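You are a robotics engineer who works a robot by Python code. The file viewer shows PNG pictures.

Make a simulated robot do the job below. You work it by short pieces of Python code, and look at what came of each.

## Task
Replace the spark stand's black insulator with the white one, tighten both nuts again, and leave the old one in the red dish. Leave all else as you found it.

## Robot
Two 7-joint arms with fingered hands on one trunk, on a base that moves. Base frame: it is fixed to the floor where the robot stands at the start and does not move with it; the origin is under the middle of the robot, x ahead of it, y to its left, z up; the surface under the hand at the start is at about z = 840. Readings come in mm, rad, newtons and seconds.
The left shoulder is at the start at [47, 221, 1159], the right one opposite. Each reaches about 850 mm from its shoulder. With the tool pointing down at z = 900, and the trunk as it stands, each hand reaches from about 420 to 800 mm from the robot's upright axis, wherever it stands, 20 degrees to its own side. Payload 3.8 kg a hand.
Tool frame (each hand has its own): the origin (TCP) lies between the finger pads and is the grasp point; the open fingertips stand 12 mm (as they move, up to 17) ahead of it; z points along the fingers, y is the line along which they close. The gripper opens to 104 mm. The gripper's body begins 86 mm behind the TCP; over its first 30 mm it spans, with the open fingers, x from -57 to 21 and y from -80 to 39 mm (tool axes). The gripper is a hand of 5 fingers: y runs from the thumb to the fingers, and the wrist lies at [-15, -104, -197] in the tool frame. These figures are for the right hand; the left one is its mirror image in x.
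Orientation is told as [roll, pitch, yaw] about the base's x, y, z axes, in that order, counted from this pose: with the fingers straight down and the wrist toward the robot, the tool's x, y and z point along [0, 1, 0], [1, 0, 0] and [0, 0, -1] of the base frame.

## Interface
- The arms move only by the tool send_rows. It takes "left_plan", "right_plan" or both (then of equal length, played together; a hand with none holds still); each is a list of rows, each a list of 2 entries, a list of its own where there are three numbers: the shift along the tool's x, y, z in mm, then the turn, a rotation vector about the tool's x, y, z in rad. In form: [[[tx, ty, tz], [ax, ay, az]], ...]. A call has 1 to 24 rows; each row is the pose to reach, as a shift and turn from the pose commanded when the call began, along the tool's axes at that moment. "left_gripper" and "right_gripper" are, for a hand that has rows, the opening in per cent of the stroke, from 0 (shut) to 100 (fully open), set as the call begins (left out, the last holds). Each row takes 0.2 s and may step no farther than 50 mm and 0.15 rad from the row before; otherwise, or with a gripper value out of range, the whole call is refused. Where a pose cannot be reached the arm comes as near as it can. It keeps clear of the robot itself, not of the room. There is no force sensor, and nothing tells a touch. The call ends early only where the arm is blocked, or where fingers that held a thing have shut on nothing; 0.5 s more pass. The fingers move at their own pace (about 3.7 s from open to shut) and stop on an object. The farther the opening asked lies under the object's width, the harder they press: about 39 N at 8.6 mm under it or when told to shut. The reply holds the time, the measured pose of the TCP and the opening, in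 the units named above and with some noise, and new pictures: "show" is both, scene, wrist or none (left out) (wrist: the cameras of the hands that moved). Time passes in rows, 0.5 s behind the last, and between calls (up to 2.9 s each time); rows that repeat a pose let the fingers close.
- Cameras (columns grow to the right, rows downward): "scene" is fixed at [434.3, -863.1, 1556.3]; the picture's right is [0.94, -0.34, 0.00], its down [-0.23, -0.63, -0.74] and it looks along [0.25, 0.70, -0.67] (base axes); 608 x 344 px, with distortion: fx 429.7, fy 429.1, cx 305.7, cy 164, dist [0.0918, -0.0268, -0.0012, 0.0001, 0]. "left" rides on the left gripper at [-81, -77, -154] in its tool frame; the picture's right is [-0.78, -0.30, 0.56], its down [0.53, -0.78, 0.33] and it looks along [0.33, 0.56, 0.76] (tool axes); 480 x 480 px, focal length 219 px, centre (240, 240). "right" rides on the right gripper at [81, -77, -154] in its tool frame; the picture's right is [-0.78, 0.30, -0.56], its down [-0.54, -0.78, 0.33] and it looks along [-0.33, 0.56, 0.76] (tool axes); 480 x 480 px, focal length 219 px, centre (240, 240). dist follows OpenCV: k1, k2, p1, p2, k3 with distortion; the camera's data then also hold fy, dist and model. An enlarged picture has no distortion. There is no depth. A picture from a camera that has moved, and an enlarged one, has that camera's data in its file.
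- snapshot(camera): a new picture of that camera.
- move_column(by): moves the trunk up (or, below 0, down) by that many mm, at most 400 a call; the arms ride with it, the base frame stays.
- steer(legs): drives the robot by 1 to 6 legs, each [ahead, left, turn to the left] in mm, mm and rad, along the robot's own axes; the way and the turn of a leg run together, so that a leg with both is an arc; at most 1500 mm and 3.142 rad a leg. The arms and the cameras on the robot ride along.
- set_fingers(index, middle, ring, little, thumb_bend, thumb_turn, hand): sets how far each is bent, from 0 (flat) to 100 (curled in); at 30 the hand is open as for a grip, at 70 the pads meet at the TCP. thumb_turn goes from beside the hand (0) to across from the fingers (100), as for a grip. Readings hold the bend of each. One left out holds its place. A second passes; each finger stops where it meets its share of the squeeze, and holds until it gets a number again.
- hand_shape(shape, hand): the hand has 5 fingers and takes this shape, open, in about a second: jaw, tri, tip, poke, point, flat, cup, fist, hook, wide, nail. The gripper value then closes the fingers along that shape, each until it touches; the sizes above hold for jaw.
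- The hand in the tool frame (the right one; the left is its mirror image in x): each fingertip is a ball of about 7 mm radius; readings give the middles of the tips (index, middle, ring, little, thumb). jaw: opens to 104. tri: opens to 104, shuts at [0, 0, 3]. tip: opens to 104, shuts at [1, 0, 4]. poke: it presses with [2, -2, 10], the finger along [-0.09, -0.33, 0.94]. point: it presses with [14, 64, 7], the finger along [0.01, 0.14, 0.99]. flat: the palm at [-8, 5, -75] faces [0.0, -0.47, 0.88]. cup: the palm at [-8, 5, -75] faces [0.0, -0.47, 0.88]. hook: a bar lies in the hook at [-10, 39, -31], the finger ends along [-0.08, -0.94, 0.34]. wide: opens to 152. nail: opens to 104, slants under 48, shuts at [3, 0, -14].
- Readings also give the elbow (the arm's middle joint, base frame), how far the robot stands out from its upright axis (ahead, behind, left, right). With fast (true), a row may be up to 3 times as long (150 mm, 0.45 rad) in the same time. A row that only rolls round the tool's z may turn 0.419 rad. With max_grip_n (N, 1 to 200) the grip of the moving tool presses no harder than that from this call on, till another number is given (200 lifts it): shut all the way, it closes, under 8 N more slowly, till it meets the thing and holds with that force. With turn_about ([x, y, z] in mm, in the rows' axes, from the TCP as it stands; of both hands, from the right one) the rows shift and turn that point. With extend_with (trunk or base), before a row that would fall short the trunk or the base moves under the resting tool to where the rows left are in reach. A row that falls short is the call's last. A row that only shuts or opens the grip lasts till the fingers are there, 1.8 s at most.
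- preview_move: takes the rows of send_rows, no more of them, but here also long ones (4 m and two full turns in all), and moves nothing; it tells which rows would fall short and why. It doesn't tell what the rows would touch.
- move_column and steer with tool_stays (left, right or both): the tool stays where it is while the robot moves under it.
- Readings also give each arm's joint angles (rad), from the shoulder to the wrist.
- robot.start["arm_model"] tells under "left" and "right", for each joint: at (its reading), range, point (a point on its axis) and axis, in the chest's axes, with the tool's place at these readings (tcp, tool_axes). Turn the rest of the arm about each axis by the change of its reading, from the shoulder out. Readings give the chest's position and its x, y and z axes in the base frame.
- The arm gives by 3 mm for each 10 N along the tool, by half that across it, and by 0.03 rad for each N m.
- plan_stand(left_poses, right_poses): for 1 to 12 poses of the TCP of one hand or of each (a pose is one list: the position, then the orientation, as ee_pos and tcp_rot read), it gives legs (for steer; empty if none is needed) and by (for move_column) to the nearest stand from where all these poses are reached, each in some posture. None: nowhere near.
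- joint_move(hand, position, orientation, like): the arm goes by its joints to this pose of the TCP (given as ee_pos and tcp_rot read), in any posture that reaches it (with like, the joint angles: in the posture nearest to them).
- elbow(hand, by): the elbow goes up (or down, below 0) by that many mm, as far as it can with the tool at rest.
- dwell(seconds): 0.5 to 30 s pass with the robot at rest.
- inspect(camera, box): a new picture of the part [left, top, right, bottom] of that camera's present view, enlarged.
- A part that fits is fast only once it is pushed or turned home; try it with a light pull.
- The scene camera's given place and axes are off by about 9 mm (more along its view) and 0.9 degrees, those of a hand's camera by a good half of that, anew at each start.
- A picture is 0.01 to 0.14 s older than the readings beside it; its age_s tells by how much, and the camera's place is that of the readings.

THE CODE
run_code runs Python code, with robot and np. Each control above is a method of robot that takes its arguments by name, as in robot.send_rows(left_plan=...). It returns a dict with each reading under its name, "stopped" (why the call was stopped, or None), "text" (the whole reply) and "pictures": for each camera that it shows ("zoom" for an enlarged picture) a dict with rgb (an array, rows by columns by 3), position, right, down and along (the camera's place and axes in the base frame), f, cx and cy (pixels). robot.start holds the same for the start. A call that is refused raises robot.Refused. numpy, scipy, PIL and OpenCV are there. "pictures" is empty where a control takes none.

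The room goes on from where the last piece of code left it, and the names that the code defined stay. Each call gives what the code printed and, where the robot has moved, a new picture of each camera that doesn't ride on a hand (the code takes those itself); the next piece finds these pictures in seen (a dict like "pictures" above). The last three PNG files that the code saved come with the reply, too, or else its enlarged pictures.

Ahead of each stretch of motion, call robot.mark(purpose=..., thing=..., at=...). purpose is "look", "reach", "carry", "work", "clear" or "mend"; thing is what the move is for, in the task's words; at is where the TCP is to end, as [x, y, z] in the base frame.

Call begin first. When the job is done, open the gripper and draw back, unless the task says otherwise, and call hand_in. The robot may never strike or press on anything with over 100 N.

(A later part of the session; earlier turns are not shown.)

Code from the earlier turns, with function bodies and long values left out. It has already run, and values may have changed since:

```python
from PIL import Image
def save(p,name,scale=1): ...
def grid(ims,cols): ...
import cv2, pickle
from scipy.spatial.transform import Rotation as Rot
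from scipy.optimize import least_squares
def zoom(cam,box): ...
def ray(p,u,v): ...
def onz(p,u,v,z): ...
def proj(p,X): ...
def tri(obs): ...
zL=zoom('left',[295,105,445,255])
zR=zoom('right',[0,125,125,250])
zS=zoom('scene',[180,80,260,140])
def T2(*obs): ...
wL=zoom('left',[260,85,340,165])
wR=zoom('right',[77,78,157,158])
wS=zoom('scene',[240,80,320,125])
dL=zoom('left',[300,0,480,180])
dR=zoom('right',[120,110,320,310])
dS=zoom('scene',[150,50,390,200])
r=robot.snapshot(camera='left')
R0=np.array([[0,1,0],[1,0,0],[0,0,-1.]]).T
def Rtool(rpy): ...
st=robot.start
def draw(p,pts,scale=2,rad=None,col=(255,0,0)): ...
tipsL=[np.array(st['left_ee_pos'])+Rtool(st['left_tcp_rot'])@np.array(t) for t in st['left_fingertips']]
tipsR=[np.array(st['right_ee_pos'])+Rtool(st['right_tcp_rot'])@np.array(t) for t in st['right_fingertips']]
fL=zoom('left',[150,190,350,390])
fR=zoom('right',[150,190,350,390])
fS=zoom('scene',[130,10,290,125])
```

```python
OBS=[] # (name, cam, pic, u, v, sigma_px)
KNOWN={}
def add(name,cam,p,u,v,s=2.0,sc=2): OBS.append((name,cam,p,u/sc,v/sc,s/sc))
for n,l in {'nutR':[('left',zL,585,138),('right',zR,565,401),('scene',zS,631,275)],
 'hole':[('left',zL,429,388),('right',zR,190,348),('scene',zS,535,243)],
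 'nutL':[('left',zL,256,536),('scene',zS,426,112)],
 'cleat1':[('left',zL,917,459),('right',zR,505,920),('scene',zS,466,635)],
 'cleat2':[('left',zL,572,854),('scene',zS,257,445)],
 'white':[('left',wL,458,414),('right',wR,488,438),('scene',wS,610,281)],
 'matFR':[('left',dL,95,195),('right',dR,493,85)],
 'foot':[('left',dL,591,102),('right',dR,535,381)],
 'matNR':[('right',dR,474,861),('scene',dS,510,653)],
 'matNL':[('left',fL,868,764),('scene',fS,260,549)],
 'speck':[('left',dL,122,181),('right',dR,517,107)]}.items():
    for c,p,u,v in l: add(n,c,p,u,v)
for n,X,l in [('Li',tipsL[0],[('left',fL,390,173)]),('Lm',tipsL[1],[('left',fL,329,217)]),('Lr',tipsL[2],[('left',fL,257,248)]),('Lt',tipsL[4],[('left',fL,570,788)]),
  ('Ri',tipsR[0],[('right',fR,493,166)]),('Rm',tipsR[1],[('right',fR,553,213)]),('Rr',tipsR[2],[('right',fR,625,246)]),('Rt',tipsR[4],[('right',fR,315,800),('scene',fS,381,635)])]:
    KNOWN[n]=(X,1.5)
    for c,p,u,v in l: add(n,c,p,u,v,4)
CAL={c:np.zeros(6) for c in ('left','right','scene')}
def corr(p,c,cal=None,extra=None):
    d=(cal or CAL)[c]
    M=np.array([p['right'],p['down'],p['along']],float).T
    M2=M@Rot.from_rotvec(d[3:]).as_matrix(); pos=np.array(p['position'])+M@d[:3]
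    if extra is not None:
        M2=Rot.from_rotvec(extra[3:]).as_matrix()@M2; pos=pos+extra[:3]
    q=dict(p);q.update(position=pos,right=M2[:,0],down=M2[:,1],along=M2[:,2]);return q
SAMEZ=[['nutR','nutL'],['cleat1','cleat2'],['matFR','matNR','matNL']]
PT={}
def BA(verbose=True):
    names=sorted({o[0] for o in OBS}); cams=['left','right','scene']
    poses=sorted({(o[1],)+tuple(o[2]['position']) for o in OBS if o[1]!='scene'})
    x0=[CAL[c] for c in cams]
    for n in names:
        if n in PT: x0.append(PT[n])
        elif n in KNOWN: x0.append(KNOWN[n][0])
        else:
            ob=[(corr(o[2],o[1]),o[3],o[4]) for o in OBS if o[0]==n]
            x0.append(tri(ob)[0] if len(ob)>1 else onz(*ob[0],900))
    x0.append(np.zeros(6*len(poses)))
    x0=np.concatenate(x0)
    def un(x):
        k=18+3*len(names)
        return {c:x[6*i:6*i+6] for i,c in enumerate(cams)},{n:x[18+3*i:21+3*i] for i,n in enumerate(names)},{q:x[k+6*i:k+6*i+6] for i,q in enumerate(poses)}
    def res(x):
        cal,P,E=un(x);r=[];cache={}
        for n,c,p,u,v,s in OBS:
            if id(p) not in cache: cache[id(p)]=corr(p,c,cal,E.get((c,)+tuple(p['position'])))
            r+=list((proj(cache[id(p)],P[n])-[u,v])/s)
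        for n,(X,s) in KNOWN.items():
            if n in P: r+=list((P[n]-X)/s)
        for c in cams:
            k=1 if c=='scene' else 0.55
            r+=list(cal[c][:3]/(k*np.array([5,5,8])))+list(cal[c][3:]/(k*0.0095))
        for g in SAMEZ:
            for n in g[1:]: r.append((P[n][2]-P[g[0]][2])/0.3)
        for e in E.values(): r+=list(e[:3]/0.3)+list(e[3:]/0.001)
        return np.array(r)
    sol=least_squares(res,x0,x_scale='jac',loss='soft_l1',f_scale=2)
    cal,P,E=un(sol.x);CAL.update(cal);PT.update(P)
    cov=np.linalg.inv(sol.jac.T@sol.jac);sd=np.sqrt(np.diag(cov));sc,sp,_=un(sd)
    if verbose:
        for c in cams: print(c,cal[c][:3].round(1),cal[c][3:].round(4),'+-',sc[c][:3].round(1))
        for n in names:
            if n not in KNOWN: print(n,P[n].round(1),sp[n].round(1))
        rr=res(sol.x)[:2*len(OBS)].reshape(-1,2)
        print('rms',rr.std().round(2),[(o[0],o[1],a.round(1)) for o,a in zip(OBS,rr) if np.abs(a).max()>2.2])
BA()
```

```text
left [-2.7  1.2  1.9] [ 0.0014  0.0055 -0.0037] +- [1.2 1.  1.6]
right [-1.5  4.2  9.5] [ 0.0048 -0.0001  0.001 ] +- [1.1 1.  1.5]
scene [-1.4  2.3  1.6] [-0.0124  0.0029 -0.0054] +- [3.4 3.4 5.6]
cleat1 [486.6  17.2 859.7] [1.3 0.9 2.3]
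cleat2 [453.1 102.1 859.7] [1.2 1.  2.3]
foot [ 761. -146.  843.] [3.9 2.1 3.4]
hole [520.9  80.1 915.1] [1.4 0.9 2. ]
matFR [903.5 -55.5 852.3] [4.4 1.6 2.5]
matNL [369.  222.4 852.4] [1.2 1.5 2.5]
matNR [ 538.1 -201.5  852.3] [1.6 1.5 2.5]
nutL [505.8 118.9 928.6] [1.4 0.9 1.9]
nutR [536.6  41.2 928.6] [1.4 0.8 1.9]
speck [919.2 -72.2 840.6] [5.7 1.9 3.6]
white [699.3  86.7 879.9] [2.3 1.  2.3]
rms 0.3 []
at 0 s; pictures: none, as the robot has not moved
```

```python
def up(p,scale=2): return cv2.resize(np.ascontiguousarray(p['rgb']).astype('uint8'),None,fx=scale,fy=scale,interpolation=cv2.INTER_CUBIC)
def poly(im,q,P,col=(255,0,0),scale=2,closed=True):
    c=proj(q,P)*scale-0.5
    cv2.polylines(im,[np.round(c*16).astype('int32')],closed,col,1,cv2.LINE_AA,4)
def circ(c,r,z=None):
    t=np.linspace(0,2*np.pi,72);c=np.array(c,float)
    if z is not None: c=np.array([c[0],c[1],z])
    return c+r*np.stack([np.cos(t),np.sin(t),0*t],1)
qL=corr(zL,'left');qR=corr(zR,'right');qS=corr(zS,'scene')
C=PT['hole'];ax=PT['nutL']-PT['nutR'];ax[2]=0;print(np.linalg.norm(ax));ax/=np.linalg.norm(ax);ay=np.array([ax[1],-ax[0],0]);print(ax,ay,np.degrees(np.arctan2(ay[1],ay[0])))
def loc(X): return np.round([(X-C)@ax,(X-C)@ay,X[2]],1)
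for u,v in [(181,550),(275,472),(342,520),(240,602)]: print('nut r',np.linalg.norm(onz(qL,u/2,v/2,928.6)-PT['nutL']))
for u,v in [(447,390),(540,324),(675,420),(580,481)]: print('nut r',np.linalg.norm(onz(qR,u/2,v/2,928.6)-PT['nutR']))
for u,v in [(138,575),(160,605),(292,672),(330,679),(400,645),(750,230),(770,180),(720,147),(440,180),(160,520),(390,398),(468,378)]: print('plate',loc(onz(qL,u/2,v/2,C[2])))
print(tri([(qL,925/2,238/2),(qR,655/2,793/2),(qS,537/2,523/2)]),tri([(qL,415/2,823/2),(qS,243/2,272/2)]))
for u,v in [(351,462),(515,321),(567,370),(405,510),(390,445),(523,385)]: print('white r',np.linalg.norm(onz(corr(wL,'left'),u/2,v/2,PT['white'][2])-PT['white']))
for p,c,f in [(zL,'left','a.png'),(zS,'scene','b.png'),(wL,'left','c.png')]:
    im=up(p);q=corr(p,c)
    for n in ('nutL','nutR'):
        poly(im,q,circ(PT[n],15));poly(im,q,circ(PT[n],15,PT[n][2]-11),(0,255,0));poly(im,q,circ(PT[n],3.5))
    poly(im,q,circ(PT['white'],15));poly(im,q,circ(PT['white'],15,852.3),(0,255,0))
    Image.fromarray(im).save(f)
```

```text
83.5254503950792
[-0.36852441  0.92961807  0.        ] [0.92961807 0.36852441 0.        ] 21.62464250657367
nut r 12.694734287048774
nut r 12.800893652042056
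nut r 13.513987826374809
nut r 12.67896063125224
nut r 13.041833046133968
nut r 12.809482875746316
nut r 12.940145096957997
nut r 12.727797681150472
plate [ 52.5  22.4 915.1]
plate [ 55.7  14.5 915.1]
plate [ 55.6 -14.6 915.1]
plate [ 53.7 -20.8 915.1]
plate [ 43.3 -26.5 915.1]
plate [-41.8 -26.7 915.1]
plate [-50.9 -23.8 915.1]
plate [-54.9 -13.4 915.1]
plate [-38.2  25.5 915.1]
plate [ 41.2  26.4 915.1]
plate [  3.9   4.7 915.1]
plate [ -4.   -4.7 915.1]
(array([505. ,   6.6, 893.8]), array([0.3, 0.4, 0.3])) (array([459.6, 123.4, 892.8]), array([0.7, 0.7]))
white r 16.253313040316904
white r 15.744243464704427
white r 15.68329418270696
white r 16.077997116717444
white r 10.267501230271948
white r 9.419889187430929
at 0 s; pictures: a.png, b.png, c.png
```

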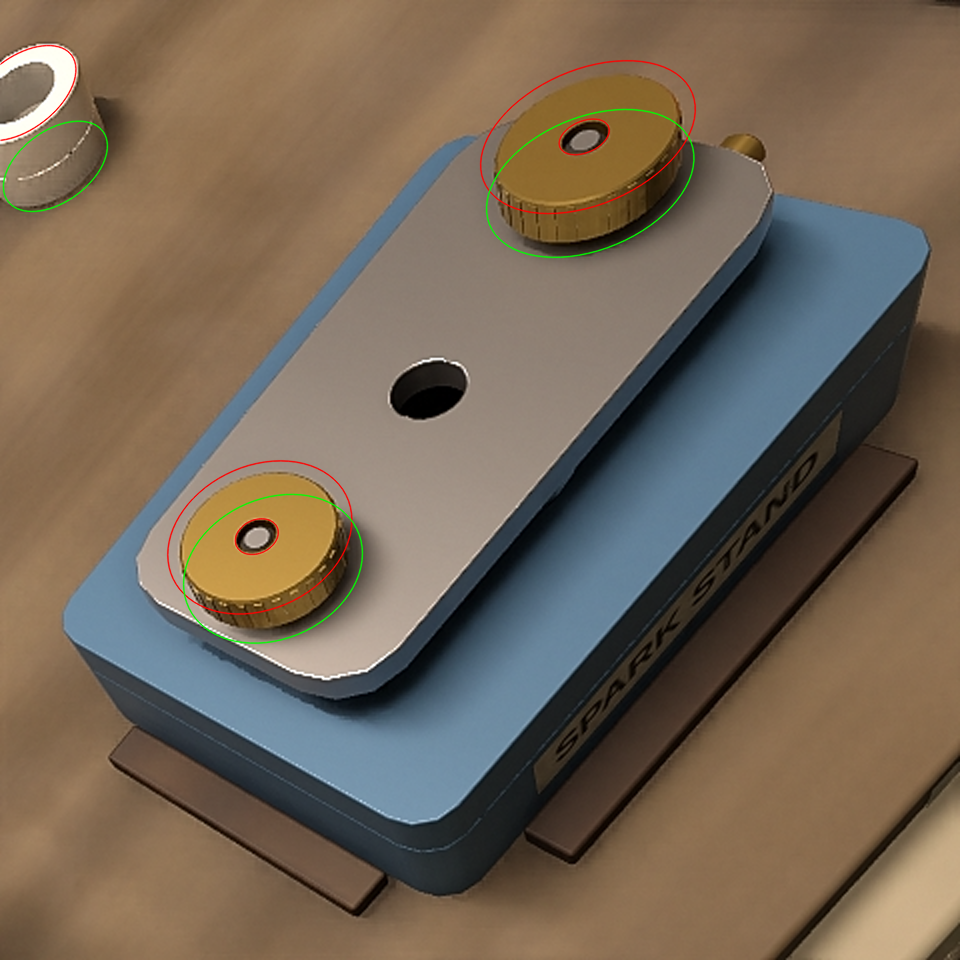

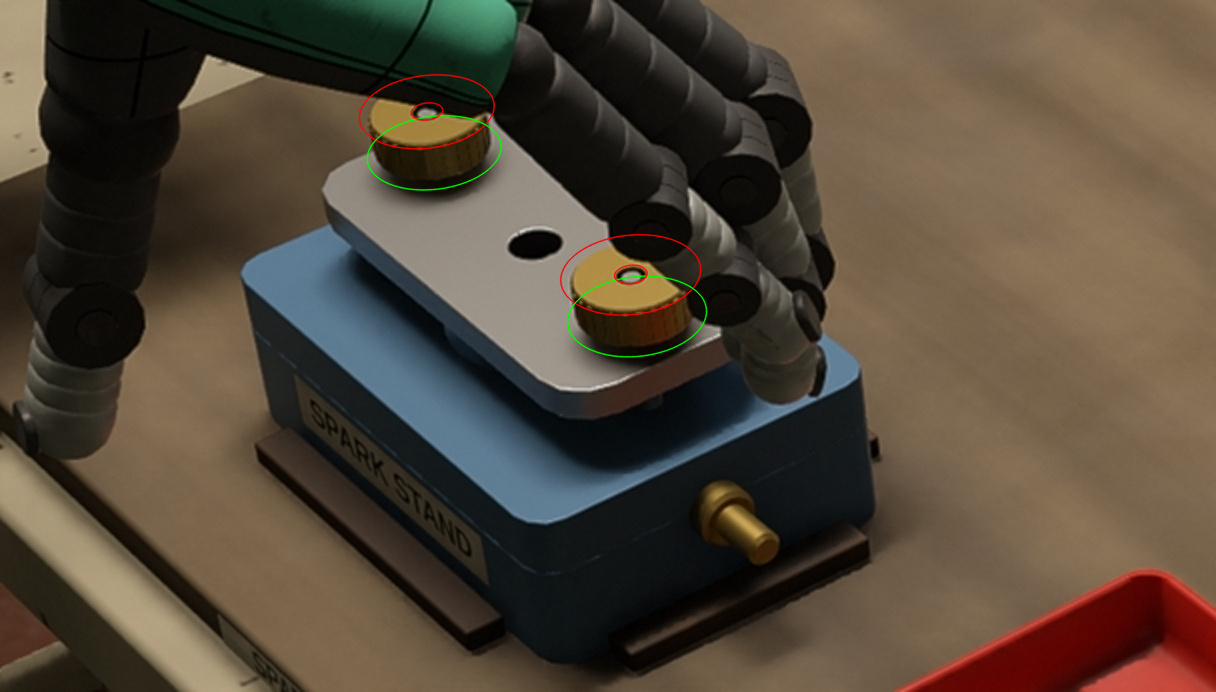

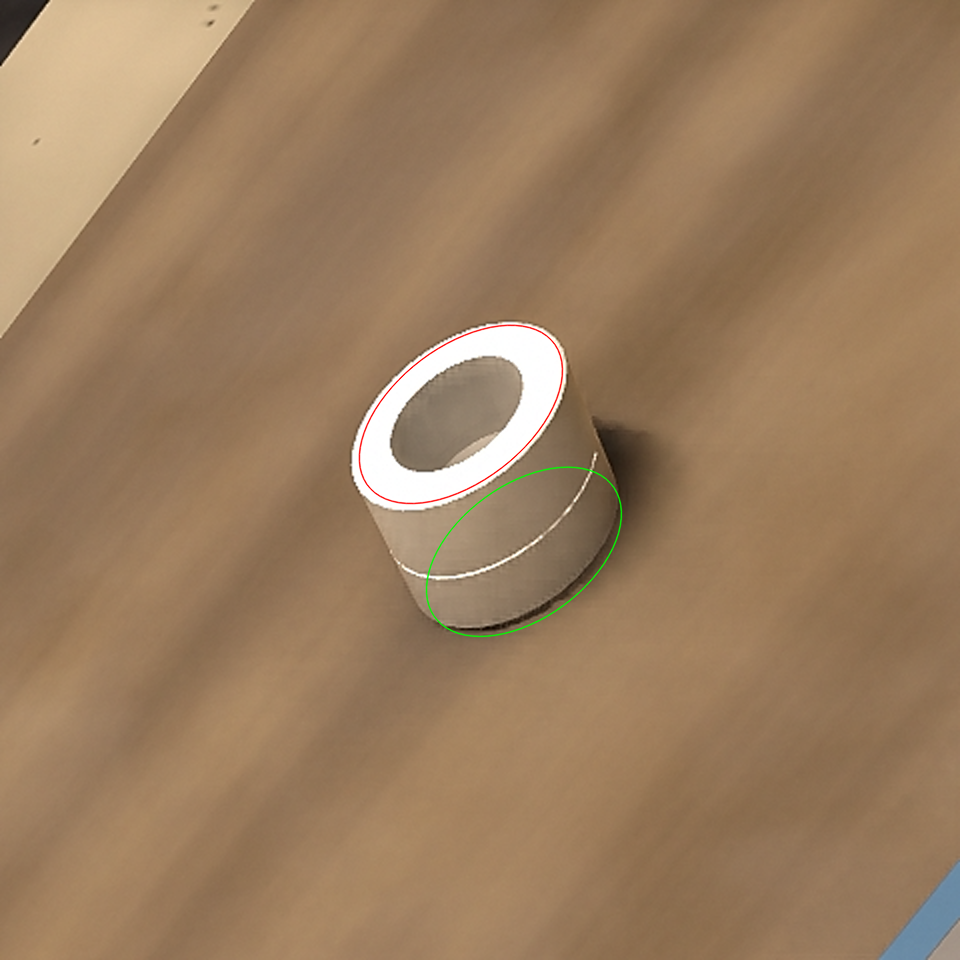

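```python
CMD={h:(np.array(st[h+'_ee_pos'],float),Rtool([0,0,0])) for h in ('left','right')}
def Ry(yaw,pitch=0,roll=0): return Rtool(np.radians([roll,pitch,yaw]))
def rows_for(h,poses,base=None):
    p0,R_0=base or CMD[h]
    return [[list(map(float,R_0.T@(np.array(p)-p0))),list(map(float,Rot.from_matrix(R_0.T@R).as_rotvec()))] for p,R in poses]
for h in ('left','right'):
  for n in ('nutL','nutR'):
    P=PT[n]+[0,0,3]
    for sgn in (1,-1):
        poses=[(P,Ry(0))]+[(P,Ry(sgn*a)) for a in range(10,180,10)]
        r=robot.preview_move(**{h+'_plan':rows_for(h,poses)})
        print(h,n,sgn,r['text'])
print(r.keys())
```

```text
left nutL 1 left hand would fall short: row 15, 16, 17, 18 (row 15: joint 3, 7 at its end (1 is at the shoulder); short by 2.0 mm and 0.052 rad; another posture of the arm reaches the last pose; with extend_with the robot looks for a place from which the rows are in reach)
left fingertips at the last pose, as now bent (base frame): [[449.0, 135.0, 930.0], [445.0, 118.0, 929.0], [441.0, 102.0, 933.0], [441.0, 86.0, 952.0], [563.0, 108.0, 931.0]]
left nutL -1 every row is in reach
left fingertips at the last pose, as now bent (base frame): [[447.0, 115.0, 930.0], [449.0, 98.0, 929.0], [451.0, 81.0, 933.0], [456.0, 66.0, 952.0], [563.0, 129.0, 931.0]]
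left nutR 1 left hand would fall short: row 16, 17, 18 (row 16: joint 3, 6, 7 at its end (1 is at the shoulder); short by 2.0 mm and 0.105 rad; the last pose is in reach with the trunk moved by -50.0 mm; with extend_with the robot looks for a place from which the rows are in reach)
left fingertips at the last pose, as now bent (base frame): [[480.0, 57.0, 930.0], [476.0, 40.0, 929.0], [472.0, 24.0, 933.0], [472.0, 9.0, 952.0], [594.0, 31.0, 931.0]]
left nutR -1 every row is in reach
left fingertips at the last pose, as now bent (base frame): [[478.0, 37.0, 930.0], [480.0, 20.0, 929.0], [482.0, 3.0, 933.0], [487.0, -11.0, 952.0], [594.0, 51.0, 931.0]]
right nutL 1 right hand would fall short: row 16, 17, 18 (row 16: joint 2 at its end (1 is at the shoulder); short by 2.0 mm and 0.105 rad; no clear posture reaches the last pose from here; it does with the base 100.0 mm ahead and 0.0 to the left; it does with the tool turned by [-0.087, -0.524, 0.0] rad about the base axes; with extend_with the robot looks for a place from which the rows are in reach)
right fingertips at the last pose, as now bent (base frame): [[448.0, 123.0, 929.0], [450.0, 140.0, 928.0], [453.0, 157.0, 932.0], [457.0, 171.0, 951.0], [564.0, 108.0, 930.0]]
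right nutL -1 right hand would fall short: row 6, 7, 8, 9, 10, 11, 12, 13, 14, 15, 16, 17, 18 (row 6: the arm would meet the other arm; short by 1.0 mm and 0.14 rad; no clear posture reaches the last pose from here; it does with the base 71.0 mm ahead and 71.0 to the left; it does with the tool turned by [0.087, -0.524, 0.0] rad about the base axes; with extend_with the robot looks for a place from which the rows are in reach)
right fingertips at the last pose, as now bent (base frame): [[450.0, 103.0, 929.0], [446.0, 119.0, 928.0], [443.0, 136.0, 932.0], [442.0, 151.0, 951.0], [564.0, 129.0, 930.0]]
right nutR 1 right hand would fall short: row 16, 17, 18 (row 16: the arm is stretched; short by 1.0 mm and 0.07 rad; the last pose is in reach with the trunk moved by -100.0 mm; with extend_with the robot looks for a place from which the rows are in reach)
right fingertips at the last pose, as now bent (base frame): [[478.0, 45.0, 929.0], [480.0, 62.0, 928.0], [483.0, 79.0, 932.0], [488.0, 93.0, 951.0], [595.0, 31.0, 930.0]]
right nutR -1 right hand would fall short: row 12, 13, 14, 15, 16, 17, 18 (row 12: joint 2, 6 at its end (1 is at the shoulder); short by 2.0 mm and 0.105 rad; no clear posture reaches the last pose from here; it does with the base 100.0 mm ahead and 0.0 to the left; it does with the tool turned by [0.087, -0.524, 0.0] rad about the base axes; with extend_with the robot looks for a place from which the rows are in reach)
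right fingertips at the last pose, as now bent (base frame): [[480.0, 25.0, 929.0], [477.0, 42.0, 928.0], [474.0, 58.0, 932.0], [473.0, 74.0, 951.0], [595.0, 51.0, 930.0]]
dict_keys(['stopped', 'text', 'right hand would fall short', 'right fingertips at the last pose, as now bent (base frame)', 'pictures'])
at 0 s; pictures: scene
```

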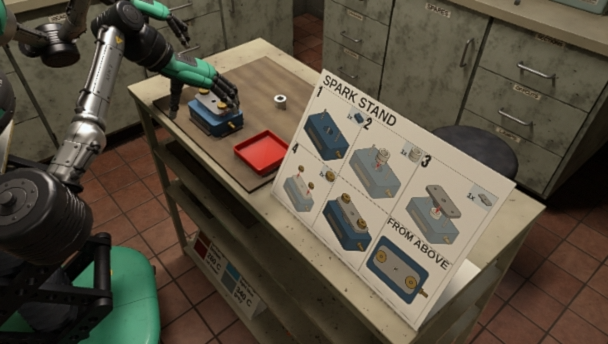

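```python
LAST={}
LOG=[]
def show(r,h):
    print(round(r['time'],1),r['stopped'],'pos',r[h+'_ee_pos'],'rot',np.degrees(r[h+'_tcp_rot']).round(1),'w',r[h+'_grip_width'],'err',(np.array(r[h+'_ee_pos'])-CMD[h][0]).round(1))
def send(h,poses,grip=None,quiet=False,**kw):
    for i in range(0,len(poses),24):
        ch=poses[i:i+24]
        a={h+'_plan':rows_for(h,ch)}
        if grip is not None and i==0: a[h+'_gripper']=float(grip)
        r=robot.send_rows(**a,**kw)
        CMD[h]=(np.array(ch[-1][0],float),ch[-1][1]);LAST['r']=r;LOG.append((h,CMD[h],{k:v for k,v in r.items() if k!='pictures'}))
        if not quiet: show(r,h)
        if r['stopped'] or 'short' in r['text']:
            print(r['text']);raise RuntimeError('stopped')
    return r
def path(h,way,step=35,astep=0.14,nmin=2,smooth=True):
    # way: list of (pos,R); flowing path through the waypoints
    W=[CMD[h]]+[(np.array(p,float),R) for p,R in way]
    dense=[W[0]];cost=[0]
    for (p0,Ra),(p1,Rb) in zip(W[:-1],W[1:]):
        rv=Rot.from_matrix(Rb@Ra.T).as_rotvec();c=max(np.linalg.norm(p1-p0)/step,np.linalg.norm(rv)/astep,1e-6)
        for s in np.linspace(0,1,401)[1:]:
            dense.append((p0+(p1-p0)*s,Rot.from_rotvec(rv*s).as_matrix()@Ra));cost.append(cost[-1]+c/400)
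    cost=np.array(cost);tot=cost[-1]
    n=max(nmin,int(np.ceil(tot+(1 if smooth else 0))))
    w=np.ones(n)
    if smooth and n>2: w[0]=w[-1]=0.5
    s=np.cumsum(w)/w.sum()*tot
    return [dense[min(len(dense)-1,int(np.searchsorted(cost,x-1e-9)))] for x in s]
def pct(mm): return mm/104*100
tgt=PT['nutL']+[0,0,40]
robot.mark(purpose='reach',thing='left nut',at=list(map(float,tgt)))
r=robot.hand_shape(shape='tri',hand='left');print(r['left_fingertips'],r['left_bend'])
r=send('left',path('left',[(tgt,Ry(-135))]),grip=pct(42))
print(r['text'])
L=robot.snapshot(camera='left')['pictures']['left'];save(L,'a.png',2)
def zoomat(cam,X,half):
    p=robot.snapshot(camera=cam)['pictures'][cam];u,v=proj(corr(p,cam),X)
    W,H=(608,344) if cam=='scene' else (480,480)
    hx=half*(1.76 if cam=='scene' else 1)
    u=np.clip(u,hx,W-hx);v=np.clip(v,half,H-half)
    return zoom(cam,[round(u-hx),round(v-half),round(u+hx),round(v+half)])
z2=zoomat('left',PT['hole'],110);save(z2,'b.png',2)
s2=zoomat('scene',PT['nutL']+[0,0,10],35);save(s2,'c.png',2)
for n in ('nutL','nutR','hole','cleat1','cleat2','white'): print(n,(proj(corr(z2,'left'),PT[n])*2).round())
```

```text
[[-8.7, 58.4, 3.2], [8.6, 59.0, 3.5], [24.8, -8.4, -49.8], [36.7, -8.5, -56.4], [0.5, -58.7, 2.3]] [31.0, 30.0, 92.0, 92.0, 30.0, 97.0]
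5.0 None pos [505.1, 118.4, 969.6] rot [ 1.000e-01 -2.000e-01 -1.352e+02] w 41.8 err [-0.7 -0.5  1. ]
time: 5.0
left_ee_pos: [505.1, 118.4, 969.6]
left_tcp_rot: [0.001, -0.004, -2.359]
left_grip_width: 41.8
left_shape: tri
left_bend: [54.0, 54.0, 95.0, 96.0, 54.0, 100.0]
left_fingertips: [[-9.0, 28.1, 4.1], [8.5, 27.9, 4.3], [25.0, -7.2, -54.7], [36.4, -8.0, -61.9], [0.5, -28.8, 3.4]]
left_joint angles: [1.405, 0.494, -1.04, 1.206, 1.855, -1.89, -1.569]
left_elbow: [309.7, 338.7, 1095.5]
right_ee_pos: [478.4, -135.6, 1044.1]
right_tcp_rot: [-0.001, -0.001, -0.002]
right_grip_width: 103.9
right_shape: jaw
right_bend: [30.0, 30.0, 30.0, 30.0, 30.0, 97.0]
right_fingertips: [[6.1, 57.8, 3.5], [-11.8, 59.0, 4.4], [-27.7, 59.1, -0.2], [-44.0, 57.2, -18.8], [0.3, -59.4, 1.7]]
right_joint angles: [1.564, 0.922, -1.164, 2.164, 1.065, -1.616, 1.136]
right_elbow: [245.6, -437.6, 1144.9]
left joints allow a turn about the tool's z of: [1.396, -4.712]
trunk travel left (down, up): [-236.0, 220.0]
robot x, y, heading: [-2.6, -3.0, -0.004]
stands out: [652.0, 316.0, 416.0, 507.0]
chest position: [5.6, -0.2, 1164.5]
chest axes: [[0.9918, 0.0001, -0.1279], [-0.0001, 1.0, 0.0], [0.1279, 0.0, 0.9918]]
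nutL [598. 463.]
nutR [325. 483.]
hole [480. 481.]
cleat1 [467. 353.]
cleat2 [715. 315.]
white [ 336. 1189.]
at 5 s; pictures: scene, a.png, b.png, c.png
```

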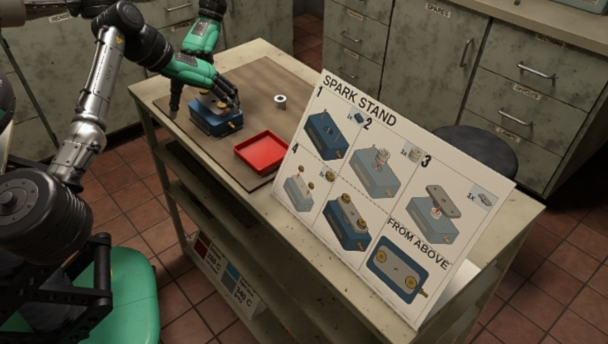

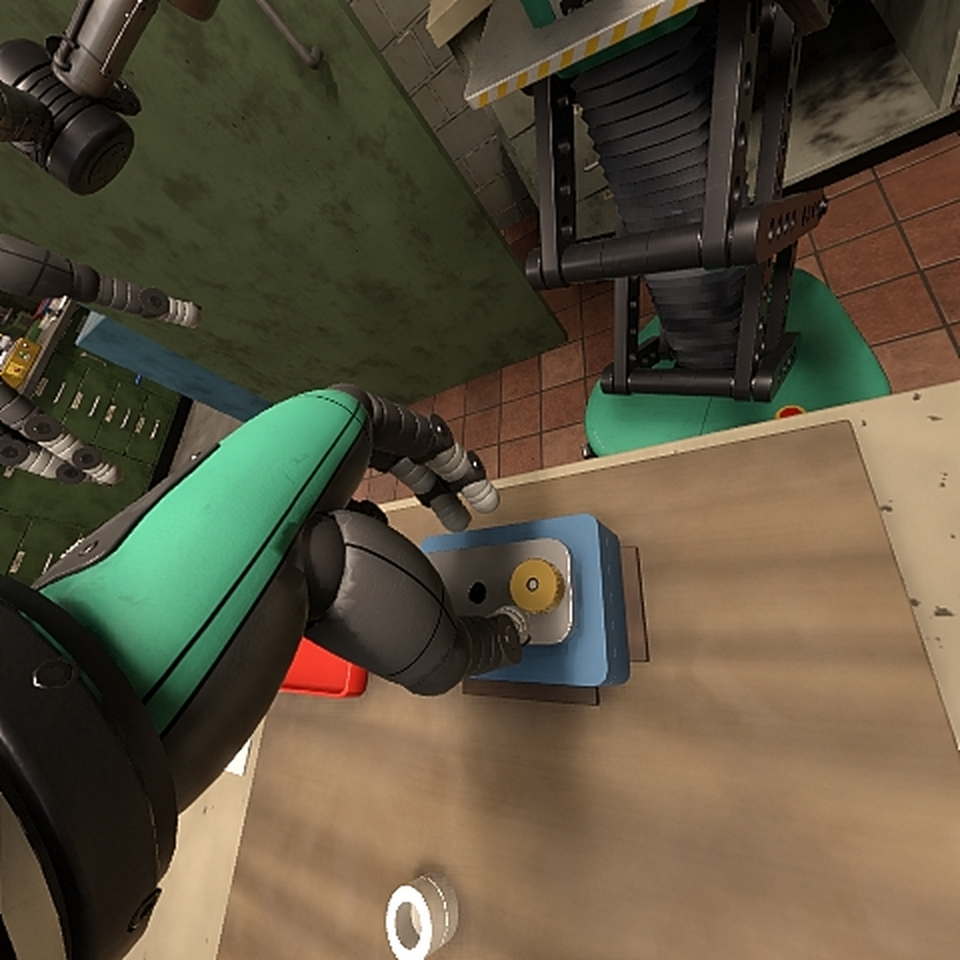

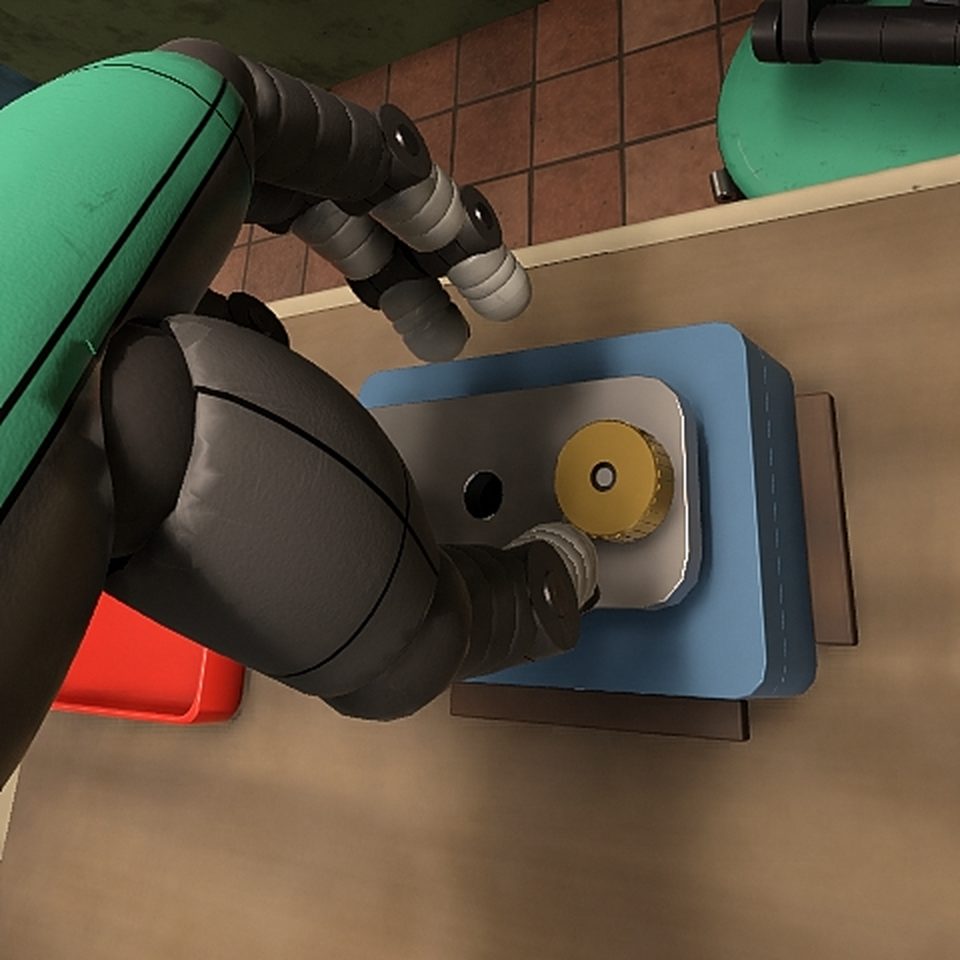

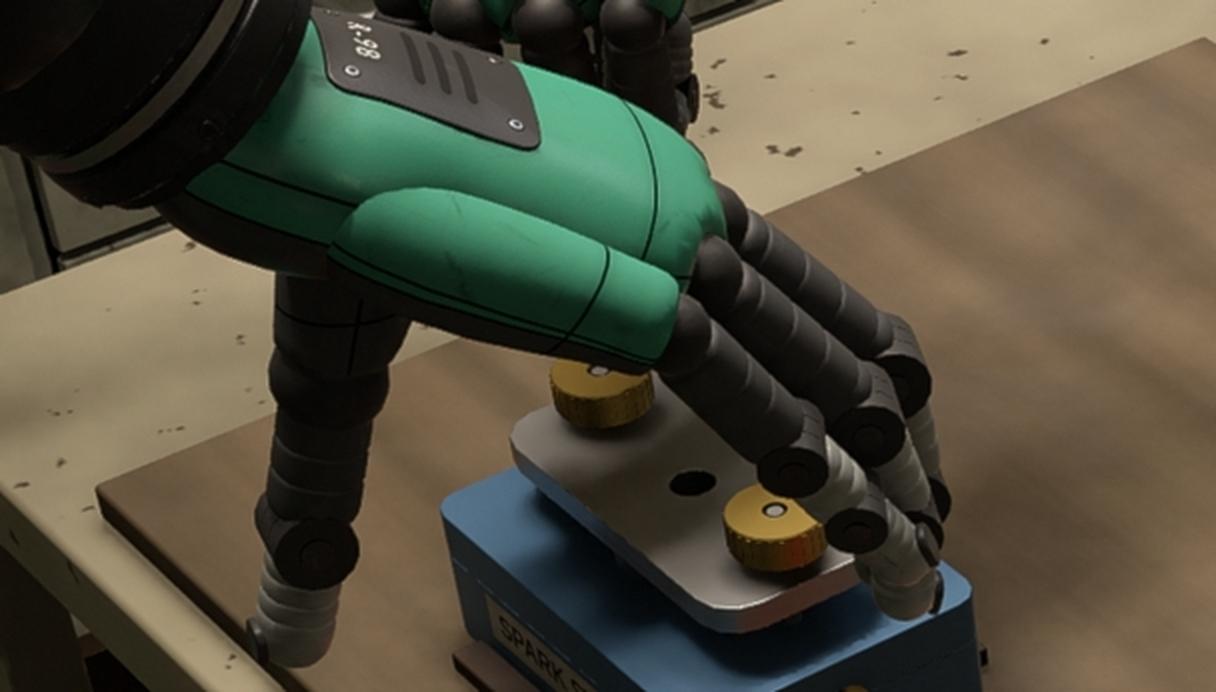

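```python
add('nutL','left',z2,603.5,476.5,1.5);add('hole','left',z2,483,495,1.5)
add('cleat3','left',z2,855,643,2);add('cleat3','left',zL,108,757,3)
add('cleat4','left',z2,829,393,2);add('cleat4','left',zL,357,907,3)
SAMEZ[1]+=['cleat3','cleat4']
def tips(r,h): return [np.array(r[h+'_ee_pos'])+Rtool(r[h+'_tcp_rot'])@np.array(t) for t in r[h+'_fingertips']]
tp=tips(r,'left')
z3=zoom('left',[170,400,250,480]);save(z3,'a.png',2)
z4=zoom('left',[350,185,480,315]);save(z4,'b.png',2)
z5=zoom('left',[200,225,300,325]);Image.fromarray(draw(corr(z5,'left'),tp,rad=7)).save('c.png')
```

```text
at 5 s; pictures: a.png, b.png, c.png
```

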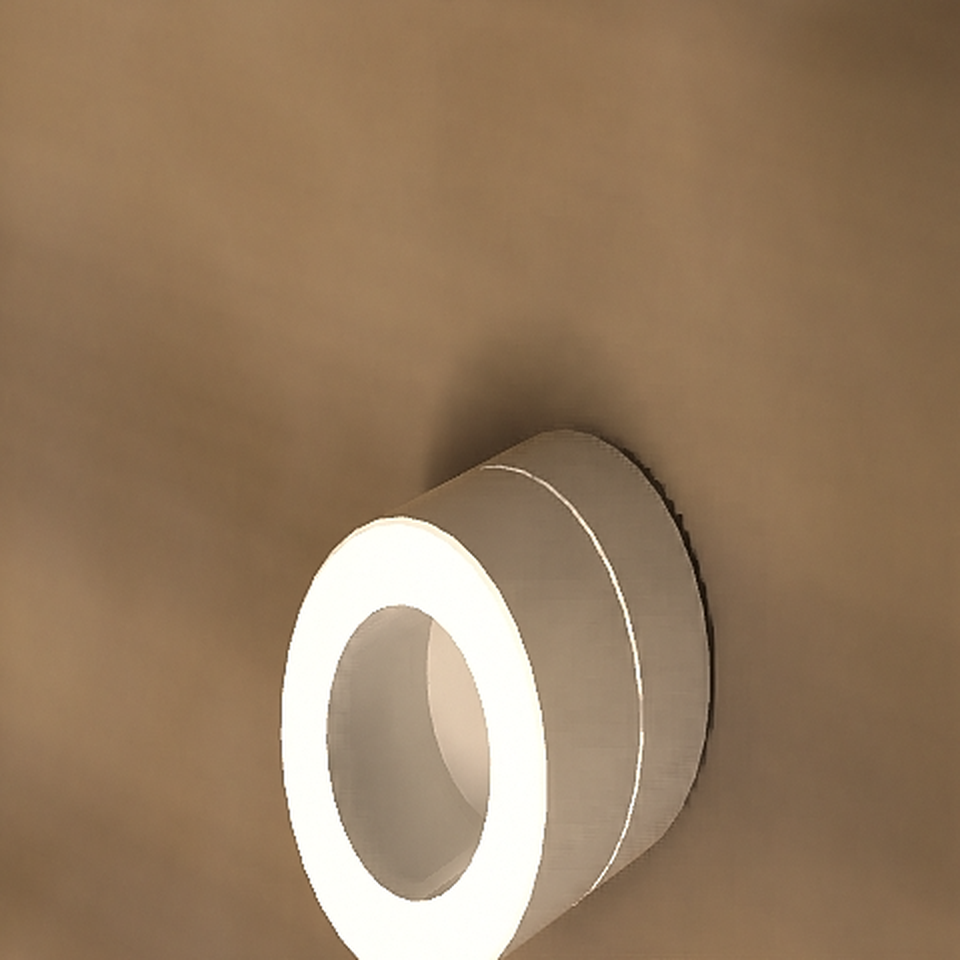

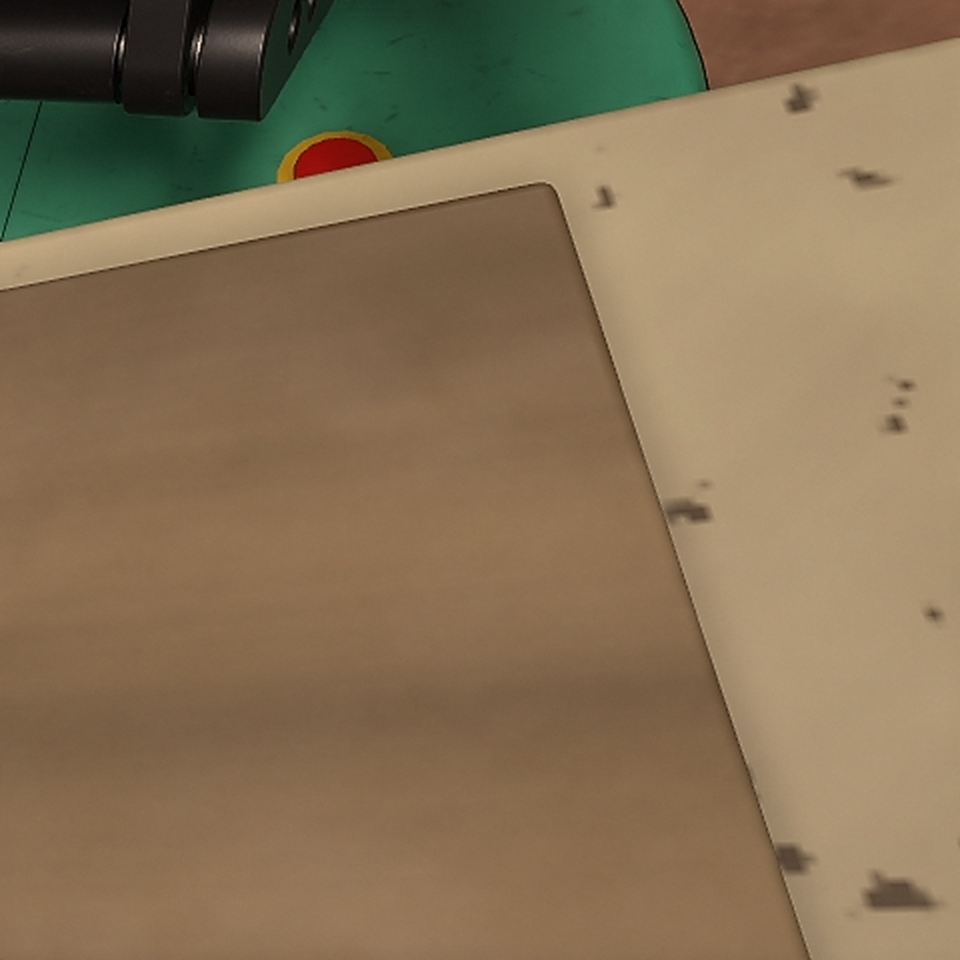

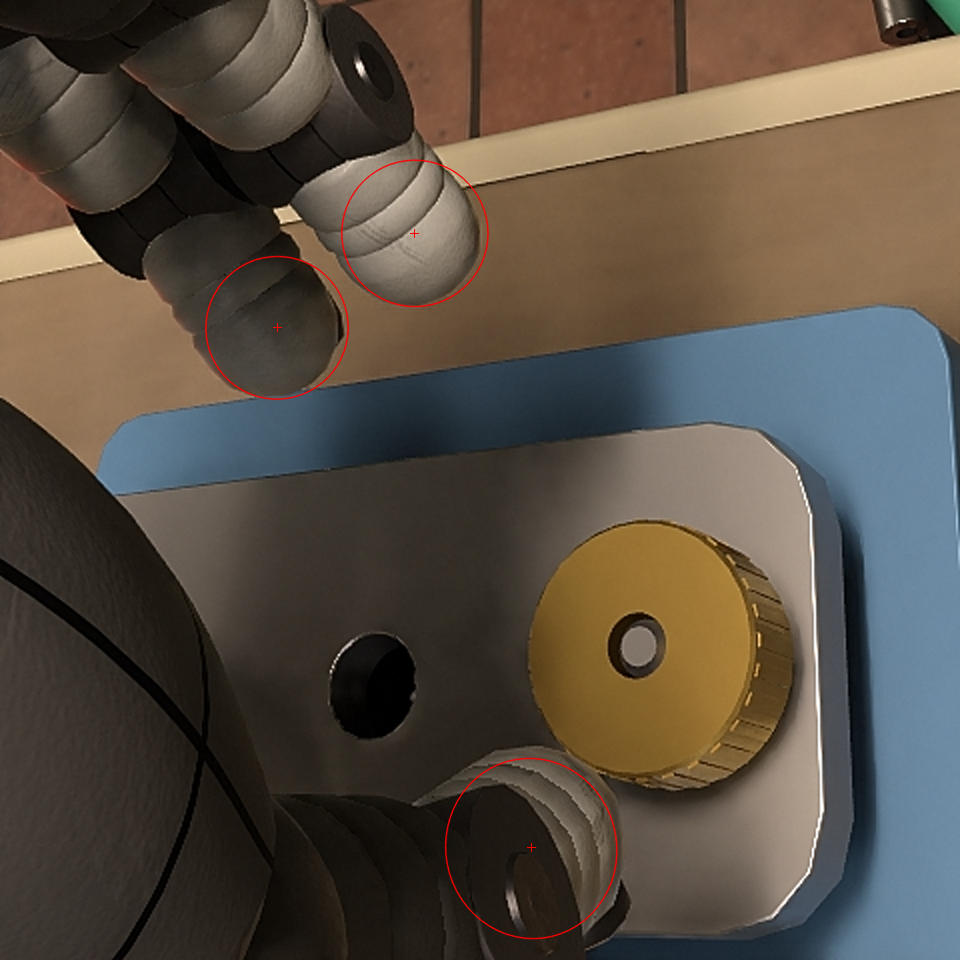

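```python
add('white','left',z3,409,749,4)
for n,a,b in [('sp1',(604,198),(858,788)),('sp2',(799,99),(826,886)),('sp3',(864,178),(777,846)),('sp4',(894,424),(696,719)),('sp5',(933,613),(642,642)),('sp6',(897,894),(594,531))]:
    add(n,'left',z4,*a,3);add(n,'left',fL,*b,1.5)
SAMEZ.append(['speck','sp1','sp2','sp3','sp4','sp5','sp6'])
add('matNL','left',z4,553,183,3)
add('nutL','left',z5,638.5,646,2)
BA()
```

```text
left [-3.8  2.3  4.7] [ 0.0066  0.0093 -0.0068] +- [0.8 0.6 1. ]
right [-2.   3.8  9.8] [0.0053 0.0034 0.0027] +- [1.1 1.  1.1]
scene [-1.3  3.  -3.2] [-0.013   0.0055 -0.0051] +- [3.3 3.3 4.7]
cleat1 [488.5  17.3 857.9] [0.6 0.6 1.4]
cleat2 [455.  102.5 857.9] [0.5 0.5 1.5]
cleat3 [524.8 162.5 857.9] [0.6 0.5 1.5]
cleat4 [466.  138.7 857.9] [0.5 0.5 1.5]
foot [ 763.7 -147.1  842.9] [2.9 1.9 2.4]
hole [523.   80.6 913.3] [0.6 0.5 1.3]
matFR [909.4 -57.2 850.6] [3.  1.5 1.6]
matNL [370.8 223.6 850.6] [0.6 0.6 1.6]
matNR [ 539.8 -202.7  850.6] [1.2 1.4 1.6]
nutL [507.7 119.6 927. ] [0.5 0.4 1.2]
nutR [538.7  41.6 927. ] [0.6 0.5 1.2]
sp1 [367.5 229.9 840.8] [0.6 0.6 1.6]
sp2 [350.6 248.2 840.9] [0.7 0.6 1.6]
sp3 [362.2 255.9 840.9] [0.6 0.7 1.6]
sp4 [396.8 262.8 840.9] [0.6 0.6 1.6]
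sp5 [421.1 269.  840.9] [0.5 0.7 1.6]
sp6 [456.6 269.8 840.9] [0.5 0.7 1.6]
speck [921.9 -73.1 840.9] [3.  1.6 1.6]
white [702.5  86.8 878.3] [1.2 0.8 1.5]
rms 0.34 []
at 5 s; pictures: none, as the robot has not moved
```

```python
NC=np.array([0,0.7,0])
def at(c,z,yaw,off=None):
    R=Ry(yaw);o=NC if off is None else np.array(off,float)
    return (np.array([c[0],c[1],z])-R@o,R)
NL=PT['nutL'].copy();NR=PT['nutR'].copy()
g=at(NL+[0.4,0.3,0],926.0,-135)
robot.mark(purpose='reach',thing='left nut',at=list(map(float,g[0])))
r=send('left',path('left',[g],step=15))
z6=zoom('left',[200,225,300,325]);im=draw(corr(z6,'left'),tips(r,'left'),rad=7);poly(im,corr(z6,'left'),circ(NL,13,926.5),(0,255,0));Image.fromarray(im).save('a.png')
zr=zoom('right',[0,125,80,205]);save(zr,'b.png',2)
s2=zoomat('scene',NL,28);save(s2,'c.png',2)
print(proj(corr(z6,'left'),NL)*2)
```

```text
6.2 None pos [507.3, 118.9, 927.2] rot [-1.00e-01 -2.00e-01 -1.35e+02] w 41.8 err [-1.3 -1.5  1.2]
[396.69311905 550.57895721]
at 6 s; pictures: scene, a.png, b.png, c.png
```

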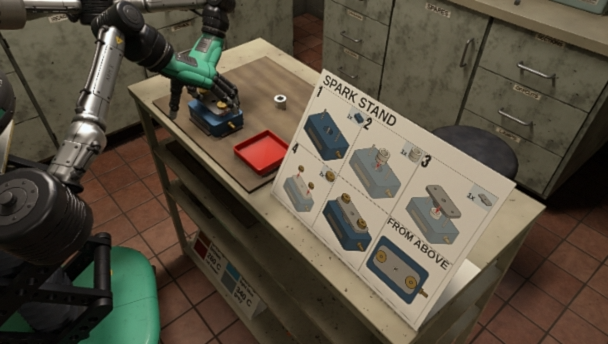

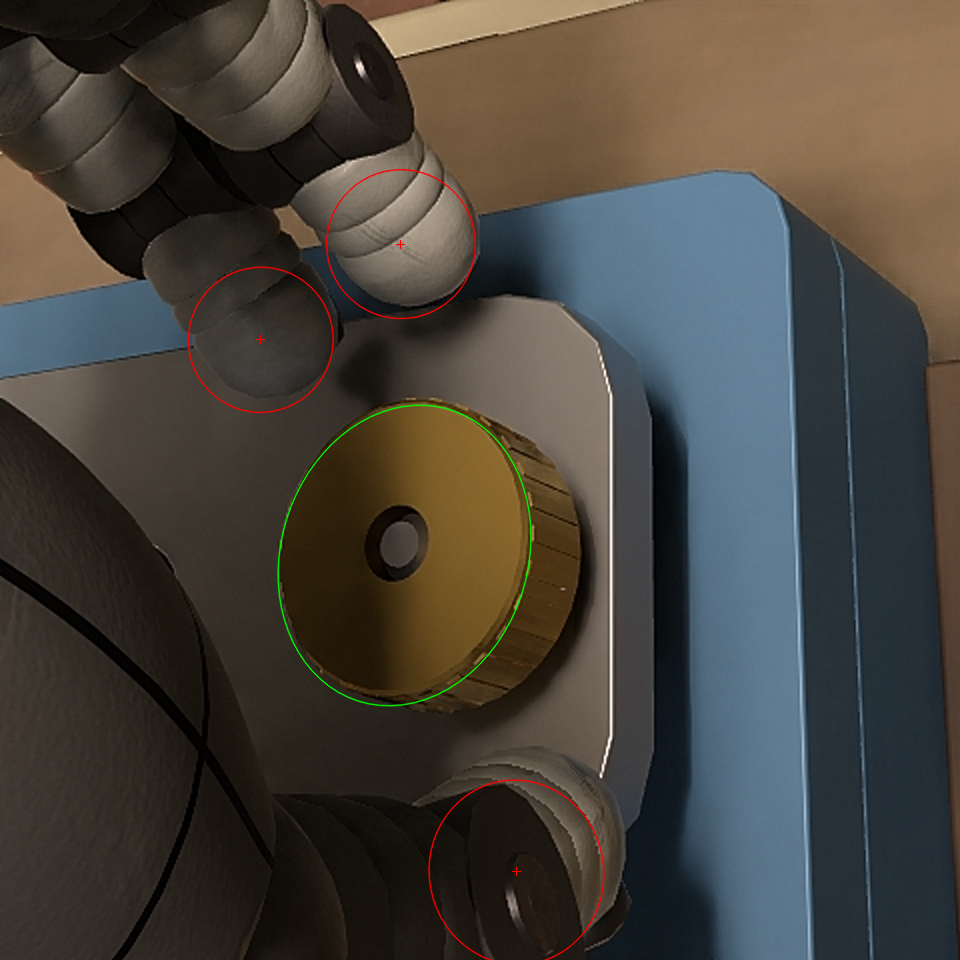

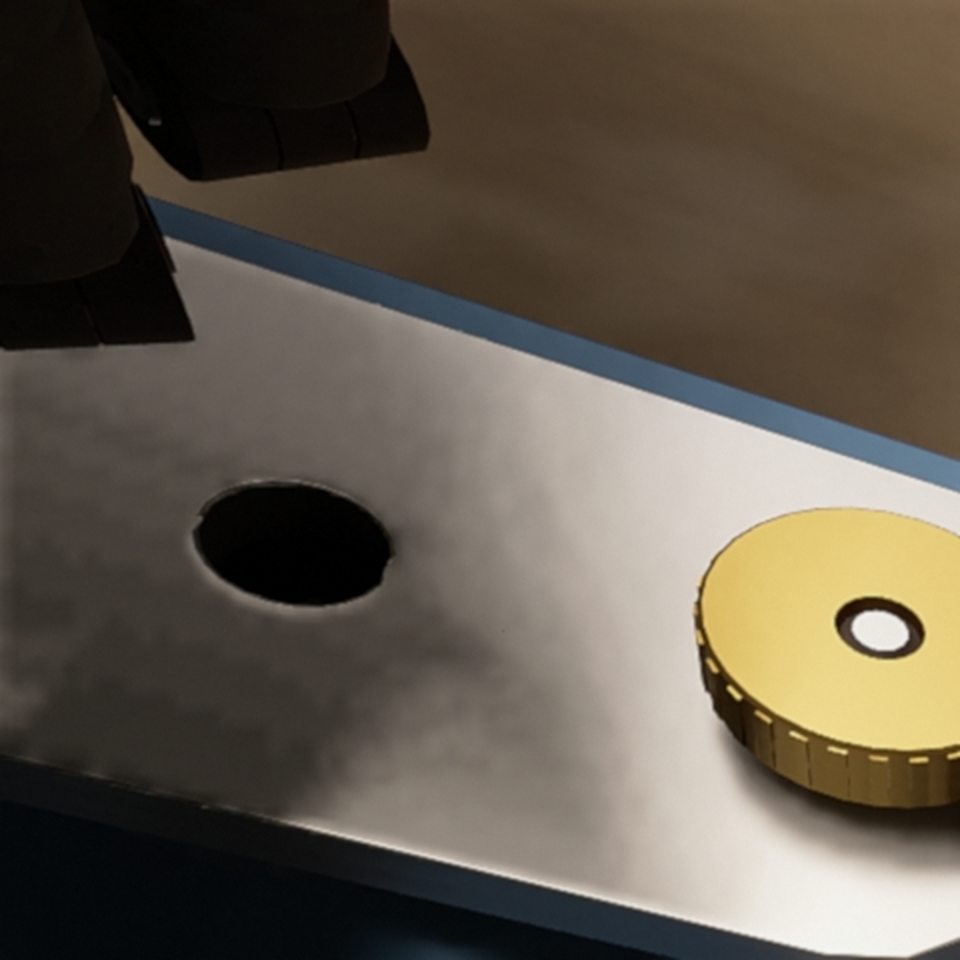

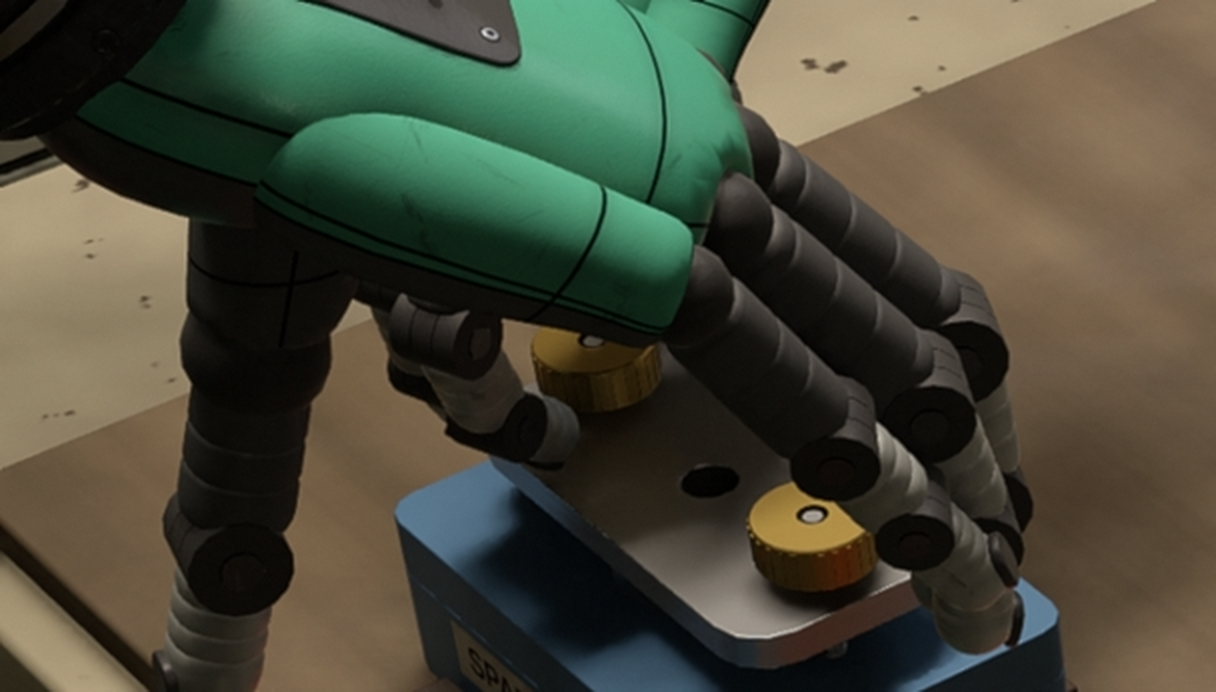

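```python
for n,X,uv in [('Li2',tp[0],(409,233)),('Lm2',tp[1],(271,326)),('Lt2',tp[4],(532,840))]:
    KNOWN[n]=(X,0.7);add(n,'left',z5,*uv,4)
add('nutL','left',z6,399,543,2)
BA()
def intool(X,r,h): return Rtool(r[h+'_tcp_rot']).T@(np.array(X)-np.array(r[h+'_ee_pos']))
for z in (925,926,927,928): print(z,intool(onz(corr(z6,'left'),399/2,543/2,z),r,'left').round(1))
print(r['left_fingertips'])
```

```text
left [-3.2  2.8  4.9] [ 0.0062  0.0085 -0.0076] +- [0.7 0.5 0.9]
right [-2.1  4.1 10.2] [0.0058 0.0035 0.002 ] +- [1.1 1.  1. ]
scene [-0.6  3.  -5.1] [-0.0137  0.0056 -0.0058] +- [3.2 3.4 4.4]
cleat1 [488.7  17.2 856.7] [0.5 0.6 1. ]
cleat2 [455.  102.6 856.7] [0.4 0.5 1. ]
cleat3 [525.  162.8 856.7] [0.6 0.5 1.1]
cleat4 [466.  138.9 856.7] [0.5 0.5 1.1]
foot [ 764.9 -147.4  841.5] [2.7 1.9 2.1]
hole [523.2  80.7 912.3] [0.4 0.5 0.9]
matFR [910.8 -57.1 849.4] [2.7 1.5 1.2]
matNL [370.6 223.8 849.4] [0.6 0.5 1.2]
matNR [ 540.3 -203.2  849.4] [1.1 1.4 1.2]
nutL [507.8 119.7 926. ] [0.3 0.4 0.8]
nutR [539.   41.6 926. ] [0.5 0.5 0.8]
sp1 [367.2 230.2 839.5] [0.6 0.5 1.2]
sp2 [350.3 248.5 839.6] [0.6 0.6 1.2]
sp3 [361.8 256.3 839.6] [0.6 0.6 1.2]
sp4 [396.6 263.2 839.6] [0.6 0.6 1.2]
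sp5 [420.9 269.4 839.6] [0.5 0.6 1.2]
sp6 [456.5 270.3 839.6] [0.5 0.6 1.2]
speck [923.5 -73.1 839.6] [2.6 1.6 1.2]
white [703.2  87.  877.2] [1.  0.8 1.1]
rms 0.34 []
925 [ 0.1 -0.1  2.2]
926 [-0.4 -0.6  1.2]
927 [-0.9 -1.1  0.2]
928 [-1.4 -1.6 -0.8]
[[-9.0, 28.1, 4.1], [8.5, 27.9, 4.3], [25.0, -7.2, -54.7], [36.4, -8.0, -61.9], [0.5, -28.8, 3.4]]
at 6 s; pictures: none, as the robot has not moved
```

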